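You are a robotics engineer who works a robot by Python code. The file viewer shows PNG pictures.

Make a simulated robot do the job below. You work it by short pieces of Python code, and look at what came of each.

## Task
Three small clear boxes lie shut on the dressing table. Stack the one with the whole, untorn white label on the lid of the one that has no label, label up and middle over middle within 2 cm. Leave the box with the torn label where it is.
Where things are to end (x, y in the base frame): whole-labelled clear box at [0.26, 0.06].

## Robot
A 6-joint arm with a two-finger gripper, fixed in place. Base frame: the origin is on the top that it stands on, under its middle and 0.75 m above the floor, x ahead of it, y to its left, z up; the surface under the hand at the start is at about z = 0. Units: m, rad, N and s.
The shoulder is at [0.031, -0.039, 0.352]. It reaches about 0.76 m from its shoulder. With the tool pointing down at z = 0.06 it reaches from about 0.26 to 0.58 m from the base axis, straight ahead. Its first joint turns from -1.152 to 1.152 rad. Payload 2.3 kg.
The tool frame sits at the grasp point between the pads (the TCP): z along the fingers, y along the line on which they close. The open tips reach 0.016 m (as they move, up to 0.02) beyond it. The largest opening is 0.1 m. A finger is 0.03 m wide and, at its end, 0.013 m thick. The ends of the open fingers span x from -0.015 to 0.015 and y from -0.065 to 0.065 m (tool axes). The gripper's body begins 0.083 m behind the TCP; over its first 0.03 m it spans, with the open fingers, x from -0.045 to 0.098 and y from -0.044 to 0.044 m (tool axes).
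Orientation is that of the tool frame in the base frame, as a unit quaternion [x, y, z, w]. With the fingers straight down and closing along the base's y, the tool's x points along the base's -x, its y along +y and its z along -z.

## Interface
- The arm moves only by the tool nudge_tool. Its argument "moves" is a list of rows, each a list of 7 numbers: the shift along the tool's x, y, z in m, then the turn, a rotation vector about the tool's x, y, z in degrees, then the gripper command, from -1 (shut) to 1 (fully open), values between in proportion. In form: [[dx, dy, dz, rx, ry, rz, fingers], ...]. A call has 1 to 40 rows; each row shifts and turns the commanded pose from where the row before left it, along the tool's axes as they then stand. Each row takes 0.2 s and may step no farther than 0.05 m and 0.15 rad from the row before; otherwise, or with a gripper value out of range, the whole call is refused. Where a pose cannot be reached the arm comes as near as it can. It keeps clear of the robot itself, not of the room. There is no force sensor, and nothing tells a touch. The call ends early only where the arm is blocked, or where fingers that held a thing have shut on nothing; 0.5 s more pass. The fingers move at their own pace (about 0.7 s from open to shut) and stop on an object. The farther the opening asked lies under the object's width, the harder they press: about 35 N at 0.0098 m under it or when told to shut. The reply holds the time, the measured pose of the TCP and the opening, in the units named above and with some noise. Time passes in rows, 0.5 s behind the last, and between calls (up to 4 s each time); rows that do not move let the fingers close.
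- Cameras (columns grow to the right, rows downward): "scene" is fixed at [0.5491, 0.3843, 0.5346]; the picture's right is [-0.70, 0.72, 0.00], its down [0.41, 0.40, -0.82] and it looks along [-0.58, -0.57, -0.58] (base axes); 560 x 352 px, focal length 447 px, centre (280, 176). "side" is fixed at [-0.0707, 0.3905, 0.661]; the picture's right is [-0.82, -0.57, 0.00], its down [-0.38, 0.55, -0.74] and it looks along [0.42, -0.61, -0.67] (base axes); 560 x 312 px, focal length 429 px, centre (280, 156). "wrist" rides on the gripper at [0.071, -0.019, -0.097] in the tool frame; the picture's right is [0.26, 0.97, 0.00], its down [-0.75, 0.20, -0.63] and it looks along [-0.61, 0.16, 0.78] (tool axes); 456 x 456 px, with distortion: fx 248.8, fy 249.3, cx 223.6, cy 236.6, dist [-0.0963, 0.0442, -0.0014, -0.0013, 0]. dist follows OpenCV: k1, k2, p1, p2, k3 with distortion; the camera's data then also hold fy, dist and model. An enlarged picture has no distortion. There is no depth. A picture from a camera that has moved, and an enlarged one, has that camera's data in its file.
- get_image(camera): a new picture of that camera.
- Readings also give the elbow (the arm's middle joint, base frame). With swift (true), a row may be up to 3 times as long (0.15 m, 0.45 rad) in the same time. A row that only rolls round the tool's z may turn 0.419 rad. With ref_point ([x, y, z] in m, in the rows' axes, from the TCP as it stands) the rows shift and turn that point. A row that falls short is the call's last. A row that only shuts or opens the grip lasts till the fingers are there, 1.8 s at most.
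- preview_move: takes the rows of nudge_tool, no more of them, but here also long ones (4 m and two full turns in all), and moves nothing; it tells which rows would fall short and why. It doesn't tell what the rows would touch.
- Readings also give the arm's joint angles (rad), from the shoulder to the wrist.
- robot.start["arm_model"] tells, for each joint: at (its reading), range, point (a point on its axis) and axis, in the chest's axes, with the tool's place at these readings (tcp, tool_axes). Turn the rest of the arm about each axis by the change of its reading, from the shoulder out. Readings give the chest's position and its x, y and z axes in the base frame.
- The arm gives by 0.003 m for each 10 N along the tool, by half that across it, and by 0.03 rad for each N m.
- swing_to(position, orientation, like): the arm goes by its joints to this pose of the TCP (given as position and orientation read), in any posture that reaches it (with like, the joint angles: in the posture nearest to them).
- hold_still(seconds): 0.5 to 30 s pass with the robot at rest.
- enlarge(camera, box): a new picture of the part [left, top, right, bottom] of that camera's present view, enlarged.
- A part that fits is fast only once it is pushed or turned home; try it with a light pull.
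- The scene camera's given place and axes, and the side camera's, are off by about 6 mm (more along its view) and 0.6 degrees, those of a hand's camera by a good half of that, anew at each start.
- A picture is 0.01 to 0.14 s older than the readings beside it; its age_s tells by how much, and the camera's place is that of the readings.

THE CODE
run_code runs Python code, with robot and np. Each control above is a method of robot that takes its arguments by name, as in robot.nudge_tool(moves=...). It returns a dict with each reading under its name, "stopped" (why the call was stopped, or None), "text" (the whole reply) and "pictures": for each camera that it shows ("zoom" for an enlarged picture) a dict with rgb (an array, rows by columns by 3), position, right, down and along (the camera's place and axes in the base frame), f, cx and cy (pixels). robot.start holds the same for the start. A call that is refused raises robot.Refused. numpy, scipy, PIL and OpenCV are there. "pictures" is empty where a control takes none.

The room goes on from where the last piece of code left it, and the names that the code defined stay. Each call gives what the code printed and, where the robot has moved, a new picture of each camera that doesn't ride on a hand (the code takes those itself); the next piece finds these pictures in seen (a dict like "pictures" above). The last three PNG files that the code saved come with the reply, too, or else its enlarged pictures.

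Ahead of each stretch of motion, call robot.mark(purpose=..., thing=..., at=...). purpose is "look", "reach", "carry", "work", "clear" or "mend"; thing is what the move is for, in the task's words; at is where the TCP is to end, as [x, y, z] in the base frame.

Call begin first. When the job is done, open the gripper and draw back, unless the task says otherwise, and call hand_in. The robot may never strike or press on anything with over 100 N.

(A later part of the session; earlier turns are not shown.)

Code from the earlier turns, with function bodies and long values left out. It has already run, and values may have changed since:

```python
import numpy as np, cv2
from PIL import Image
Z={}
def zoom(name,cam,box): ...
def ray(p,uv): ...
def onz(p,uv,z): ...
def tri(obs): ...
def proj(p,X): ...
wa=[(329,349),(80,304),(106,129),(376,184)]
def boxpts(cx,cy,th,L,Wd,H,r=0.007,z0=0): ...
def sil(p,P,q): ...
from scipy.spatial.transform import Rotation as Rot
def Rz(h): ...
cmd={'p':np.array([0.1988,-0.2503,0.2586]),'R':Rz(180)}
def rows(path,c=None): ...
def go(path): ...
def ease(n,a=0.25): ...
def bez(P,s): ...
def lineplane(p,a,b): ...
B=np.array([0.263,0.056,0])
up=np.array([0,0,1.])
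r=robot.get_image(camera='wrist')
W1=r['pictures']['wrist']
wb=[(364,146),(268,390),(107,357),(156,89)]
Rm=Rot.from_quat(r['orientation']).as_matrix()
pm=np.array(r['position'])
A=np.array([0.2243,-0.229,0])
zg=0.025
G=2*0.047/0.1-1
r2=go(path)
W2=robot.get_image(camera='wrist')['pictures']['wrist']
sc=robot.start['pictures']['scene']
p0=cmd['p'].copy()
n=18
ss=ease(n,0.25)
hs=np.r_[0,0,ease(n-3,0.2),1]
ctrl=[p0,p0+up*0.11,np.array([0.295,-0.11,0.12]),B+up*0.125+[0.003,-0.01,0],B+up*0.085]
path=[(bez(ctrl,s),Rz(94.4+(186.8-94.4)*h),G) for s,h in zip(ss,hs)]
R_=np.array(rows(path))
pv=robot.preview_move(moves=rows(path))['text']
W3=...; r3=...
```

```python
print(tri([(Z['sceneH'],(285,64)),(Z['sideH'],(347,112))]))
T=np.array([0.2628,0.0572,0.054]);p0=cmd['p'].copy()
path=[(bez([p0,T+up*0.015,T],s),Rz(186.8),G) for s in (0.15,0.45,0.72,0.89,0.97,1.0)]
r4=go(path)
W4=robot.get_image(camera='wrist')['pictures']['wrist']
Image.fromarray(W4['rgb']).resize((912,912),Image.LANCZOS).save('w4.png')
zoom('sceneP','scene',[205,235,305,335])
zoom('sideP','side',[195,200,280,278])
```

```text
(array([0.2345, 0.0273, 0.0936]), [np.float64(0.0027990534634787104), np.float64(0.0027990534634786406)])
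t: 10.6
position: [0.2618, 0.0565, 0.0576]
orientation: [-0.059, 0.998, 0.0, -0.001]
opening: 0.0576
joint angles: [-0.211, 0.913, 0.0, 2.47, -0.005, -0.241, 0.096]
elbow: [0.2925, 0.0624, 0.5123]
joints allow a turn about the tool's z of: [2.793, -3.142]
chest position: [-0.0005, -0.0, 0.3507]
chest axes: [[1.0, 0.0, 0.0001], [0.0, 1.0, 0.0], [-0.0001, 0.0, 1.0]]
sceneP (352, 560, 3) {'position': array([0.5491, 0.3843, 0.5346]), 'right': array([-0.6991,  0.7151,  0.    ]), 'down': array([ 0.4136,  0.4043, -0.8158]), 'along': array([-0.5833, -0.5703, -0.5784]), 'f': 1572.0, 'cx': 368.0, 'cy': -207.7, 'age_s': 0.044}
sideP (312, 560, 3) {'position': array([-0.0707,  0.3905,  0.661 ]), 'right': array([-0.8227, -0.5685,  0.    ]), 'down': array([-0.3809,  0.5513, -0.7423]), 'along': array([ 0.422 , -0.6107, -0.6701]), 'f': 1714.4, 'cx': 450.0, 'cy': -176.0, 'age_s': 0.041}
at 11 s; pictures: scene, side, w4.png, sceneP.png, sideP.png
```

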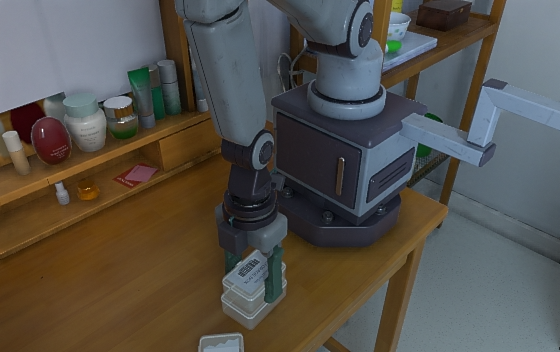

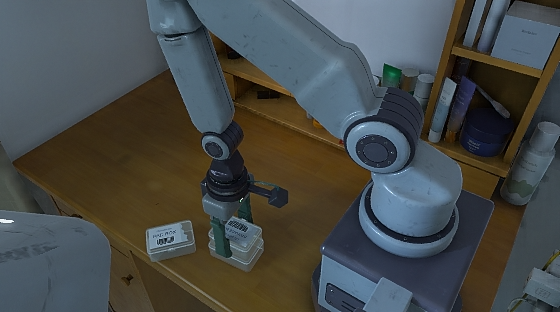

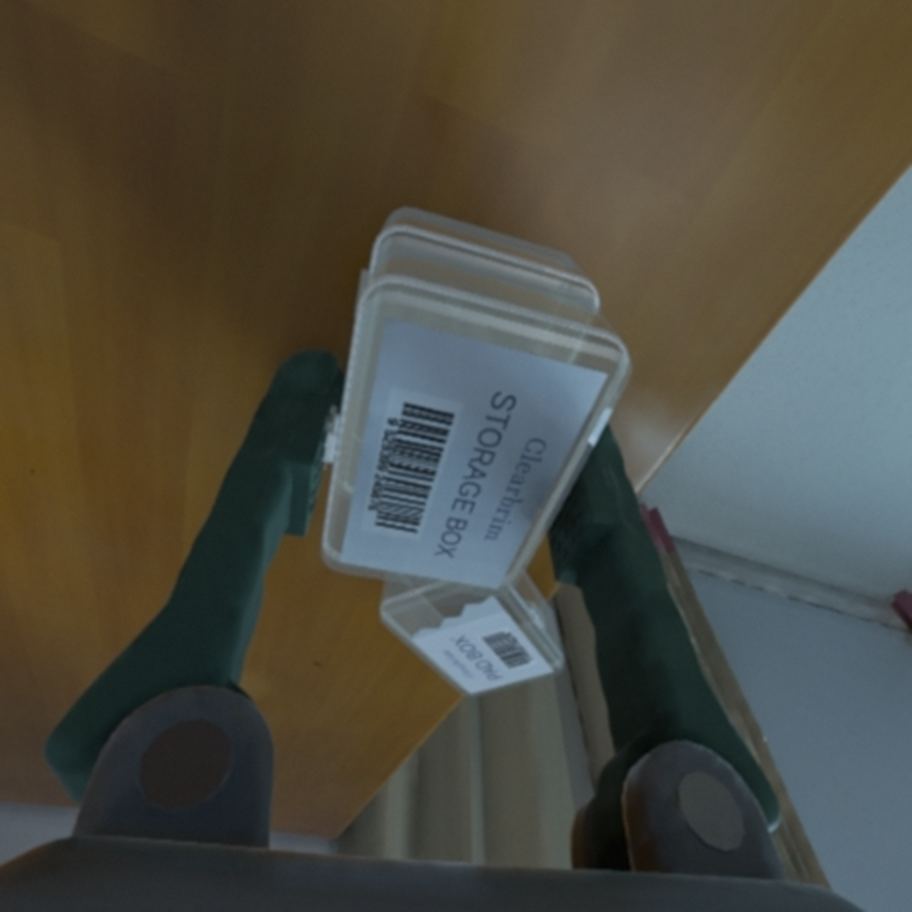

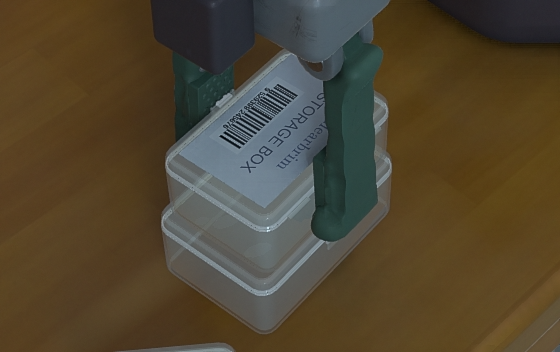

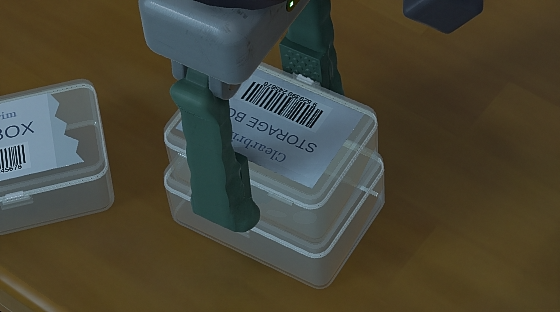

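```python
zoom('sceneP2','scene',[215,268,280,335])
zoom('sideP2','side',[222,226,274,276])
for n in ('sceneP2','sideP2'):
    im=Image.fromarray(Z[n]['rgb']);im.resize((im.width*2,im.height*2),Image.LANCZOS).save(n+'.png')
def heights(n,base,pts):
    b=onz(Z[n],base,0);out=[]
    for q in pts:
        o,d=ray(Z[n],q);t=((b-o)[:2]@d[:2])/(d[:2]@d[:2]);out.append((o+t*d).round(4))
    return b,out
print(heights('sceneP',(262,334),[(261,295),(262,231)]))
print(heights('sideP',(322,288),[(316,257),(314,208)]))
print(heights('sceneA',(302,300.5),[(290,244)]))
print(heights('sceneG',(296,313),[(288,263)]))
m=robot.start['arm_model']
def fk(q):
    p=np.array(m['tcp'])
    for i in range(6,-1,-1):
        p=Rot.from_rotvec(np.array(m['axis'][i])*(q[i]-m['at'][i])).apply(p-m['point'][i])+m['point'][i]
    return p+[0,0,0.352]
for rr in (r2,r3,r4): print(rr['position'],fk(rr['joint angles']))
print(robot.get_image(camera='wrist')['pictures']['wrist']['position'],W4['position'],W3['position'],W2['position'])
```

```text
sceneP2 (352, 560, 3) {'position': array([0.5491, 0.3843, 0.5346]), 'right': array([-0.6991,  0.7151,  0.    ]), 'down': array([ 0.4136,  0.4043, -0.8158]), 'along': array([-0.5833, -0.5703, -0.5784]), 'f': 2346.3, 'cx': 450.7, 'cy': -483.3, 'age_s': 0.044}
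sideP2 (312, 560, 3) {'position': array([-0.0707,  0.3905,  0.661 ]), 'right': array([-0.8227, -0.5685,  0.    ]), 'down': array([-0.3809,  0.5513, -0.7423]), 'along': array([ 0.422 , -0.6107, -0.6701]), 'f': 2674.5, 'cx': 479.7, 'cy': -436.8, 'age_s': 0.041}
(array([0.3043, 0.0862, 0.    ]), [array([0.3038, 0.0866, 0.0244]), array([0.3024, 0.0878, 0.062 ])])
(array([0.2179, 0.0725, 0.    ]), [array([0.219 , 0.0734, 0.0242]), array([0.2182, 0.0727, 0.0599])])
(array([ 0.2505, -0.1892,  0.    ]), [array([ 0.2509, -0.1894,  0.0246])])
(array([ 0.2521, -0.1882,  0.    ]), [array([ 0.2516, -0.188 ,  0.0265])])
[0.2254, -0.2302, 0.0237] [ 0.2243 -0.2294  0.0252]
[0.2634, 0.0548, 0.0838] [0.2627 0.0558 0.0841]
[0.2618, 0.0565, 0.0576] [0.2621 0.0564 0.0578]
[0.1926 0.0282 0.1539] [0.1926 0.0282 0.1539] [0.1933 0.0279 0.1796] [ 0.1997 -0.1599  0.1208]
at 11 s; pictures: sceneP2.png, sideP2.png
```

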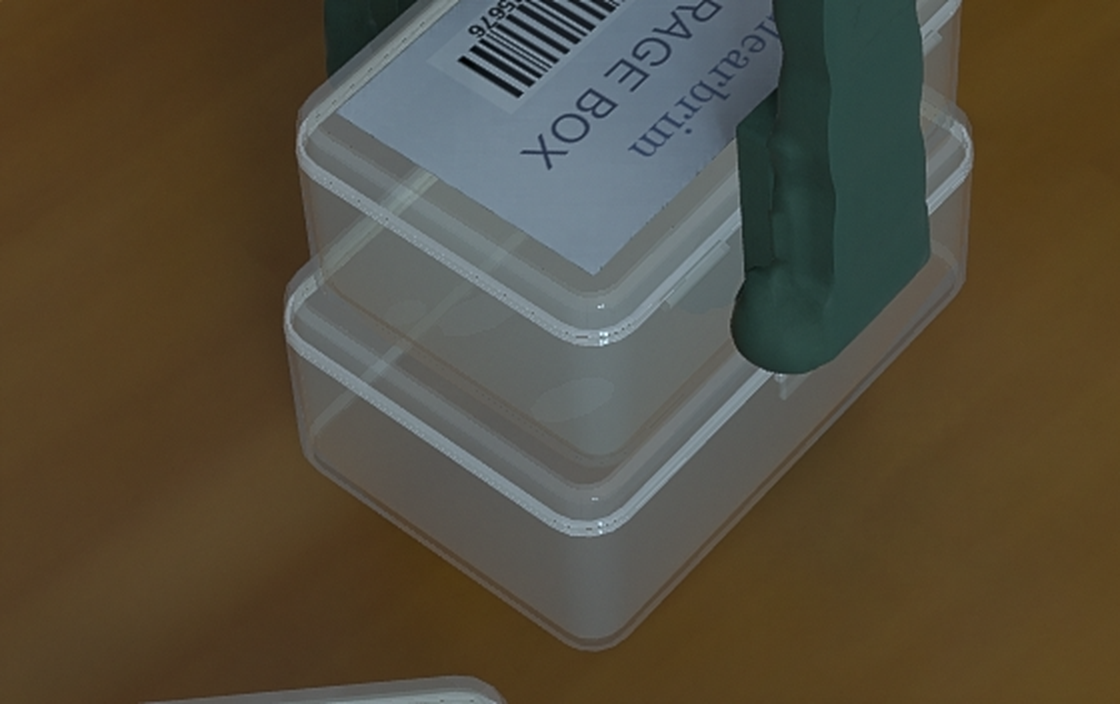

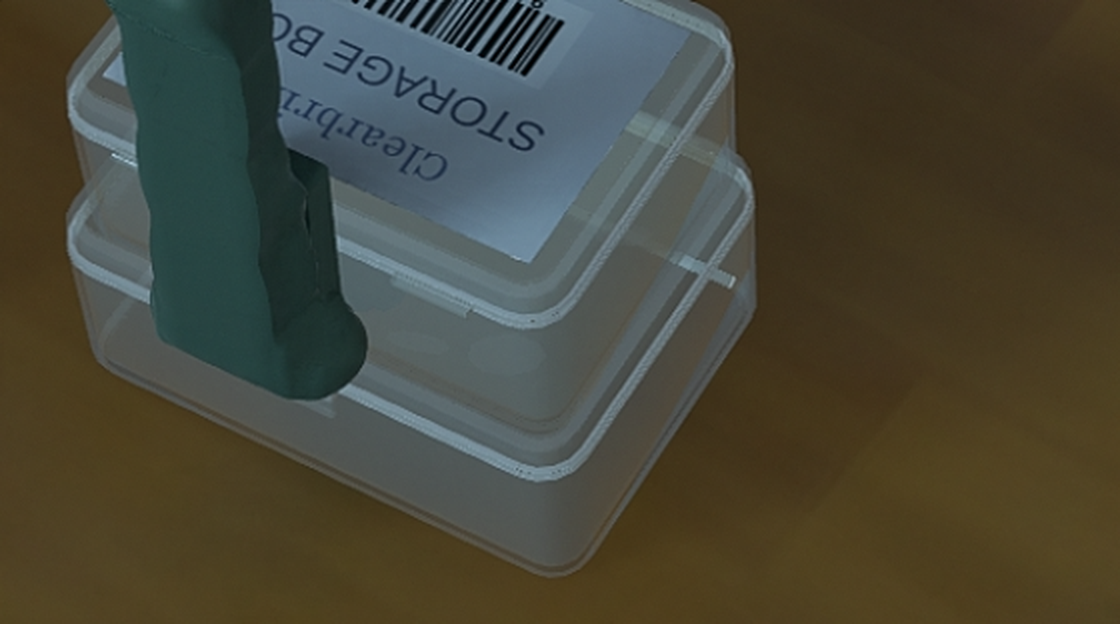

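```python
E=T+np.array([0.012,0,0.106])
path=[(T+up*0.002,Rz(186.8),0.35),(T+up*0.003,Rz(186.8),0.7),(T+up*0.003,Rz(186.8),0.85)]
path+=[(bez([T+up*0.003,T+up*0.06,E],s),Rz(186.8),1) for s in ease(7,0.3)]
pv=robot.preview_move(moves=rows(path))['text'];print(pv)
if 'every row' in pv:
    robot.mark(purpose='clear',thing='whole-labelled clear box',at=[float(v) for v in E])
    r5=go(path)
    W5=robot.get_image(camera='wrist')['pictures']['wrist']
    c=proj(W5,B+up*0.04)[0]
    zoom('wristF','wrist',[int(c[0]-70),int(c[1]-70),int(c[0]+70),int(c[1]+70)])
    zoom('sceneF','scene',[205,235,305,335])
    zoom('sideF','side',[135,205,275,285])
```

```text
every row is in reach
t: 13.2
position: [0.2752, 0.0569, 0.1602]
orientation: [-0.059, 0.998, 0.0, -0.001]
opening: 0.1
joint angles: [-0.204, 0.463, 0.0, 2.477, 0.005, 0.202, 0.08]
elbow: [0.2035, 0.0406, 0.608]
joints allow a turn about the tool's z of: [2.967, -3.142]
chest position: [-0.0005, -0.0, 0.3507]
chest axes: [[1.0, 0.0, 0.0], [0.0, 1.0, 0.0], [0.0, 0.0, 1.0]]
wristF (456, 456, 3) {'position': array([0.2055, 0.0286, 0.2561]), 'right': array([-0.3714,  0.9284,  0.0008]), 'down': array([0.7222, 0.2883, 0.6286]), 'along': array([ 0.5835,  0.2341, -0.7777]), 'f': 772.1, 'cx': 212.7, 'cy': 556.9, 'age_s': 0.042}
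sceneF (352, 560, 3) {'position': array([0.5491, 0.3843, 0.5346]), 'right': array([-0.6991,  0.7151,  0.    ]), 'down': array([ 0.4136,  0.4043, -0.8158]), 'along': array([-0.5833, -0.5703, -0.5784]), 'f': 1572.0, 'cx': 368.0, 'cy': -207.7, 'age_s': 0.051}
sideF (312, 560, 3) {'position': array([-0.0707,  0.3905,  0.661 ]), 'right': array([-0.8227, -0.5685,  0.    ]), 'down': array([-0.3809,  0.5513, -0.7423]), 'along': array([ 0.422 , -0.6107, -0.6701]), 'f': 1671.6, 'cx': 572.5, 'cy': -191.1, 'age_s': 0.048}
at 13 s; pictures: scene, side, wristF.png, sceneF.png, sideF.png
```

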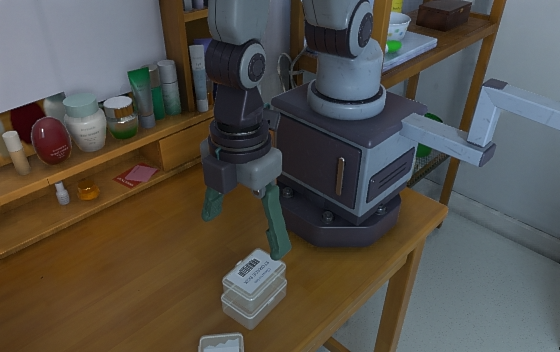

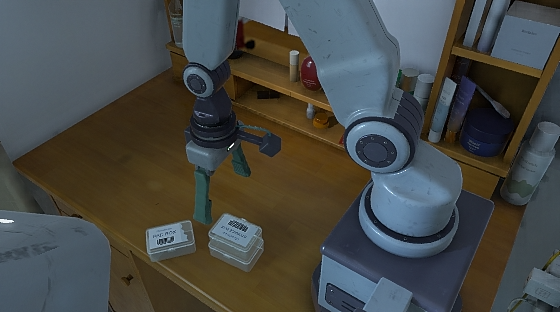

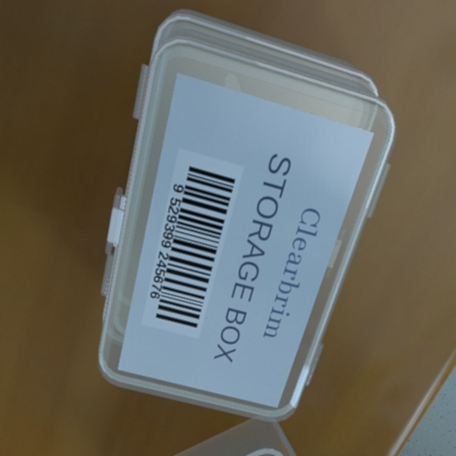

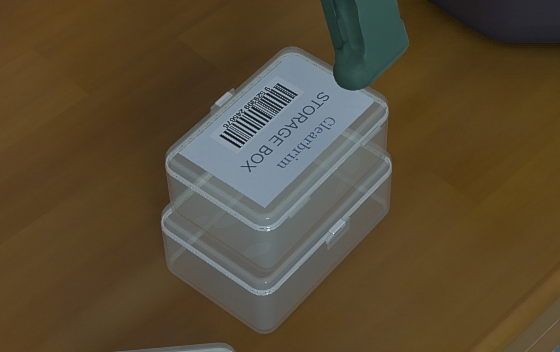

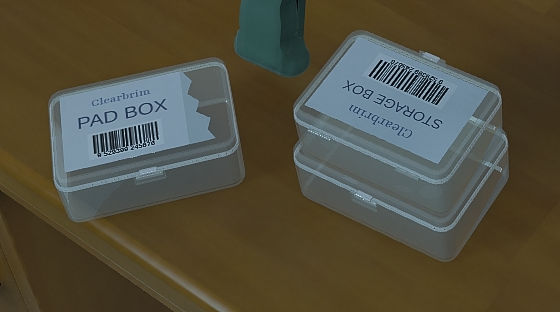

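```python
wf=[(373,132),(282,407),(118,369),(177,73)];sf=[(437,164),(306,104),(361,37),(487,93)];cf=[(374,98),(265,207),(178,153),(291,53)]
P=np.array([tri([(Z['wristF'],a),(Z['sideF'],b),(Z['sceneF'],c)])[0] for a,b,c in zip(wf,sf,cf)])
print(P,P.mean(0),'offset',np.linalg.norm(P.mean(0)[:2]-B[:2]))
```

```text
[[0.2242 0.0715 0.0648]
 [0.2924 0.0805 0.0651]
 [0.2983 0.0358 0.0636]
 [0.2298 0.0278 0.0634]] [0.2612 0.0539 0.0642] offset 0.002794457504720772
at 13 s; pictures: none, as the robot has not moved
```

Request:
hand_in()

```text
Handed in.
```

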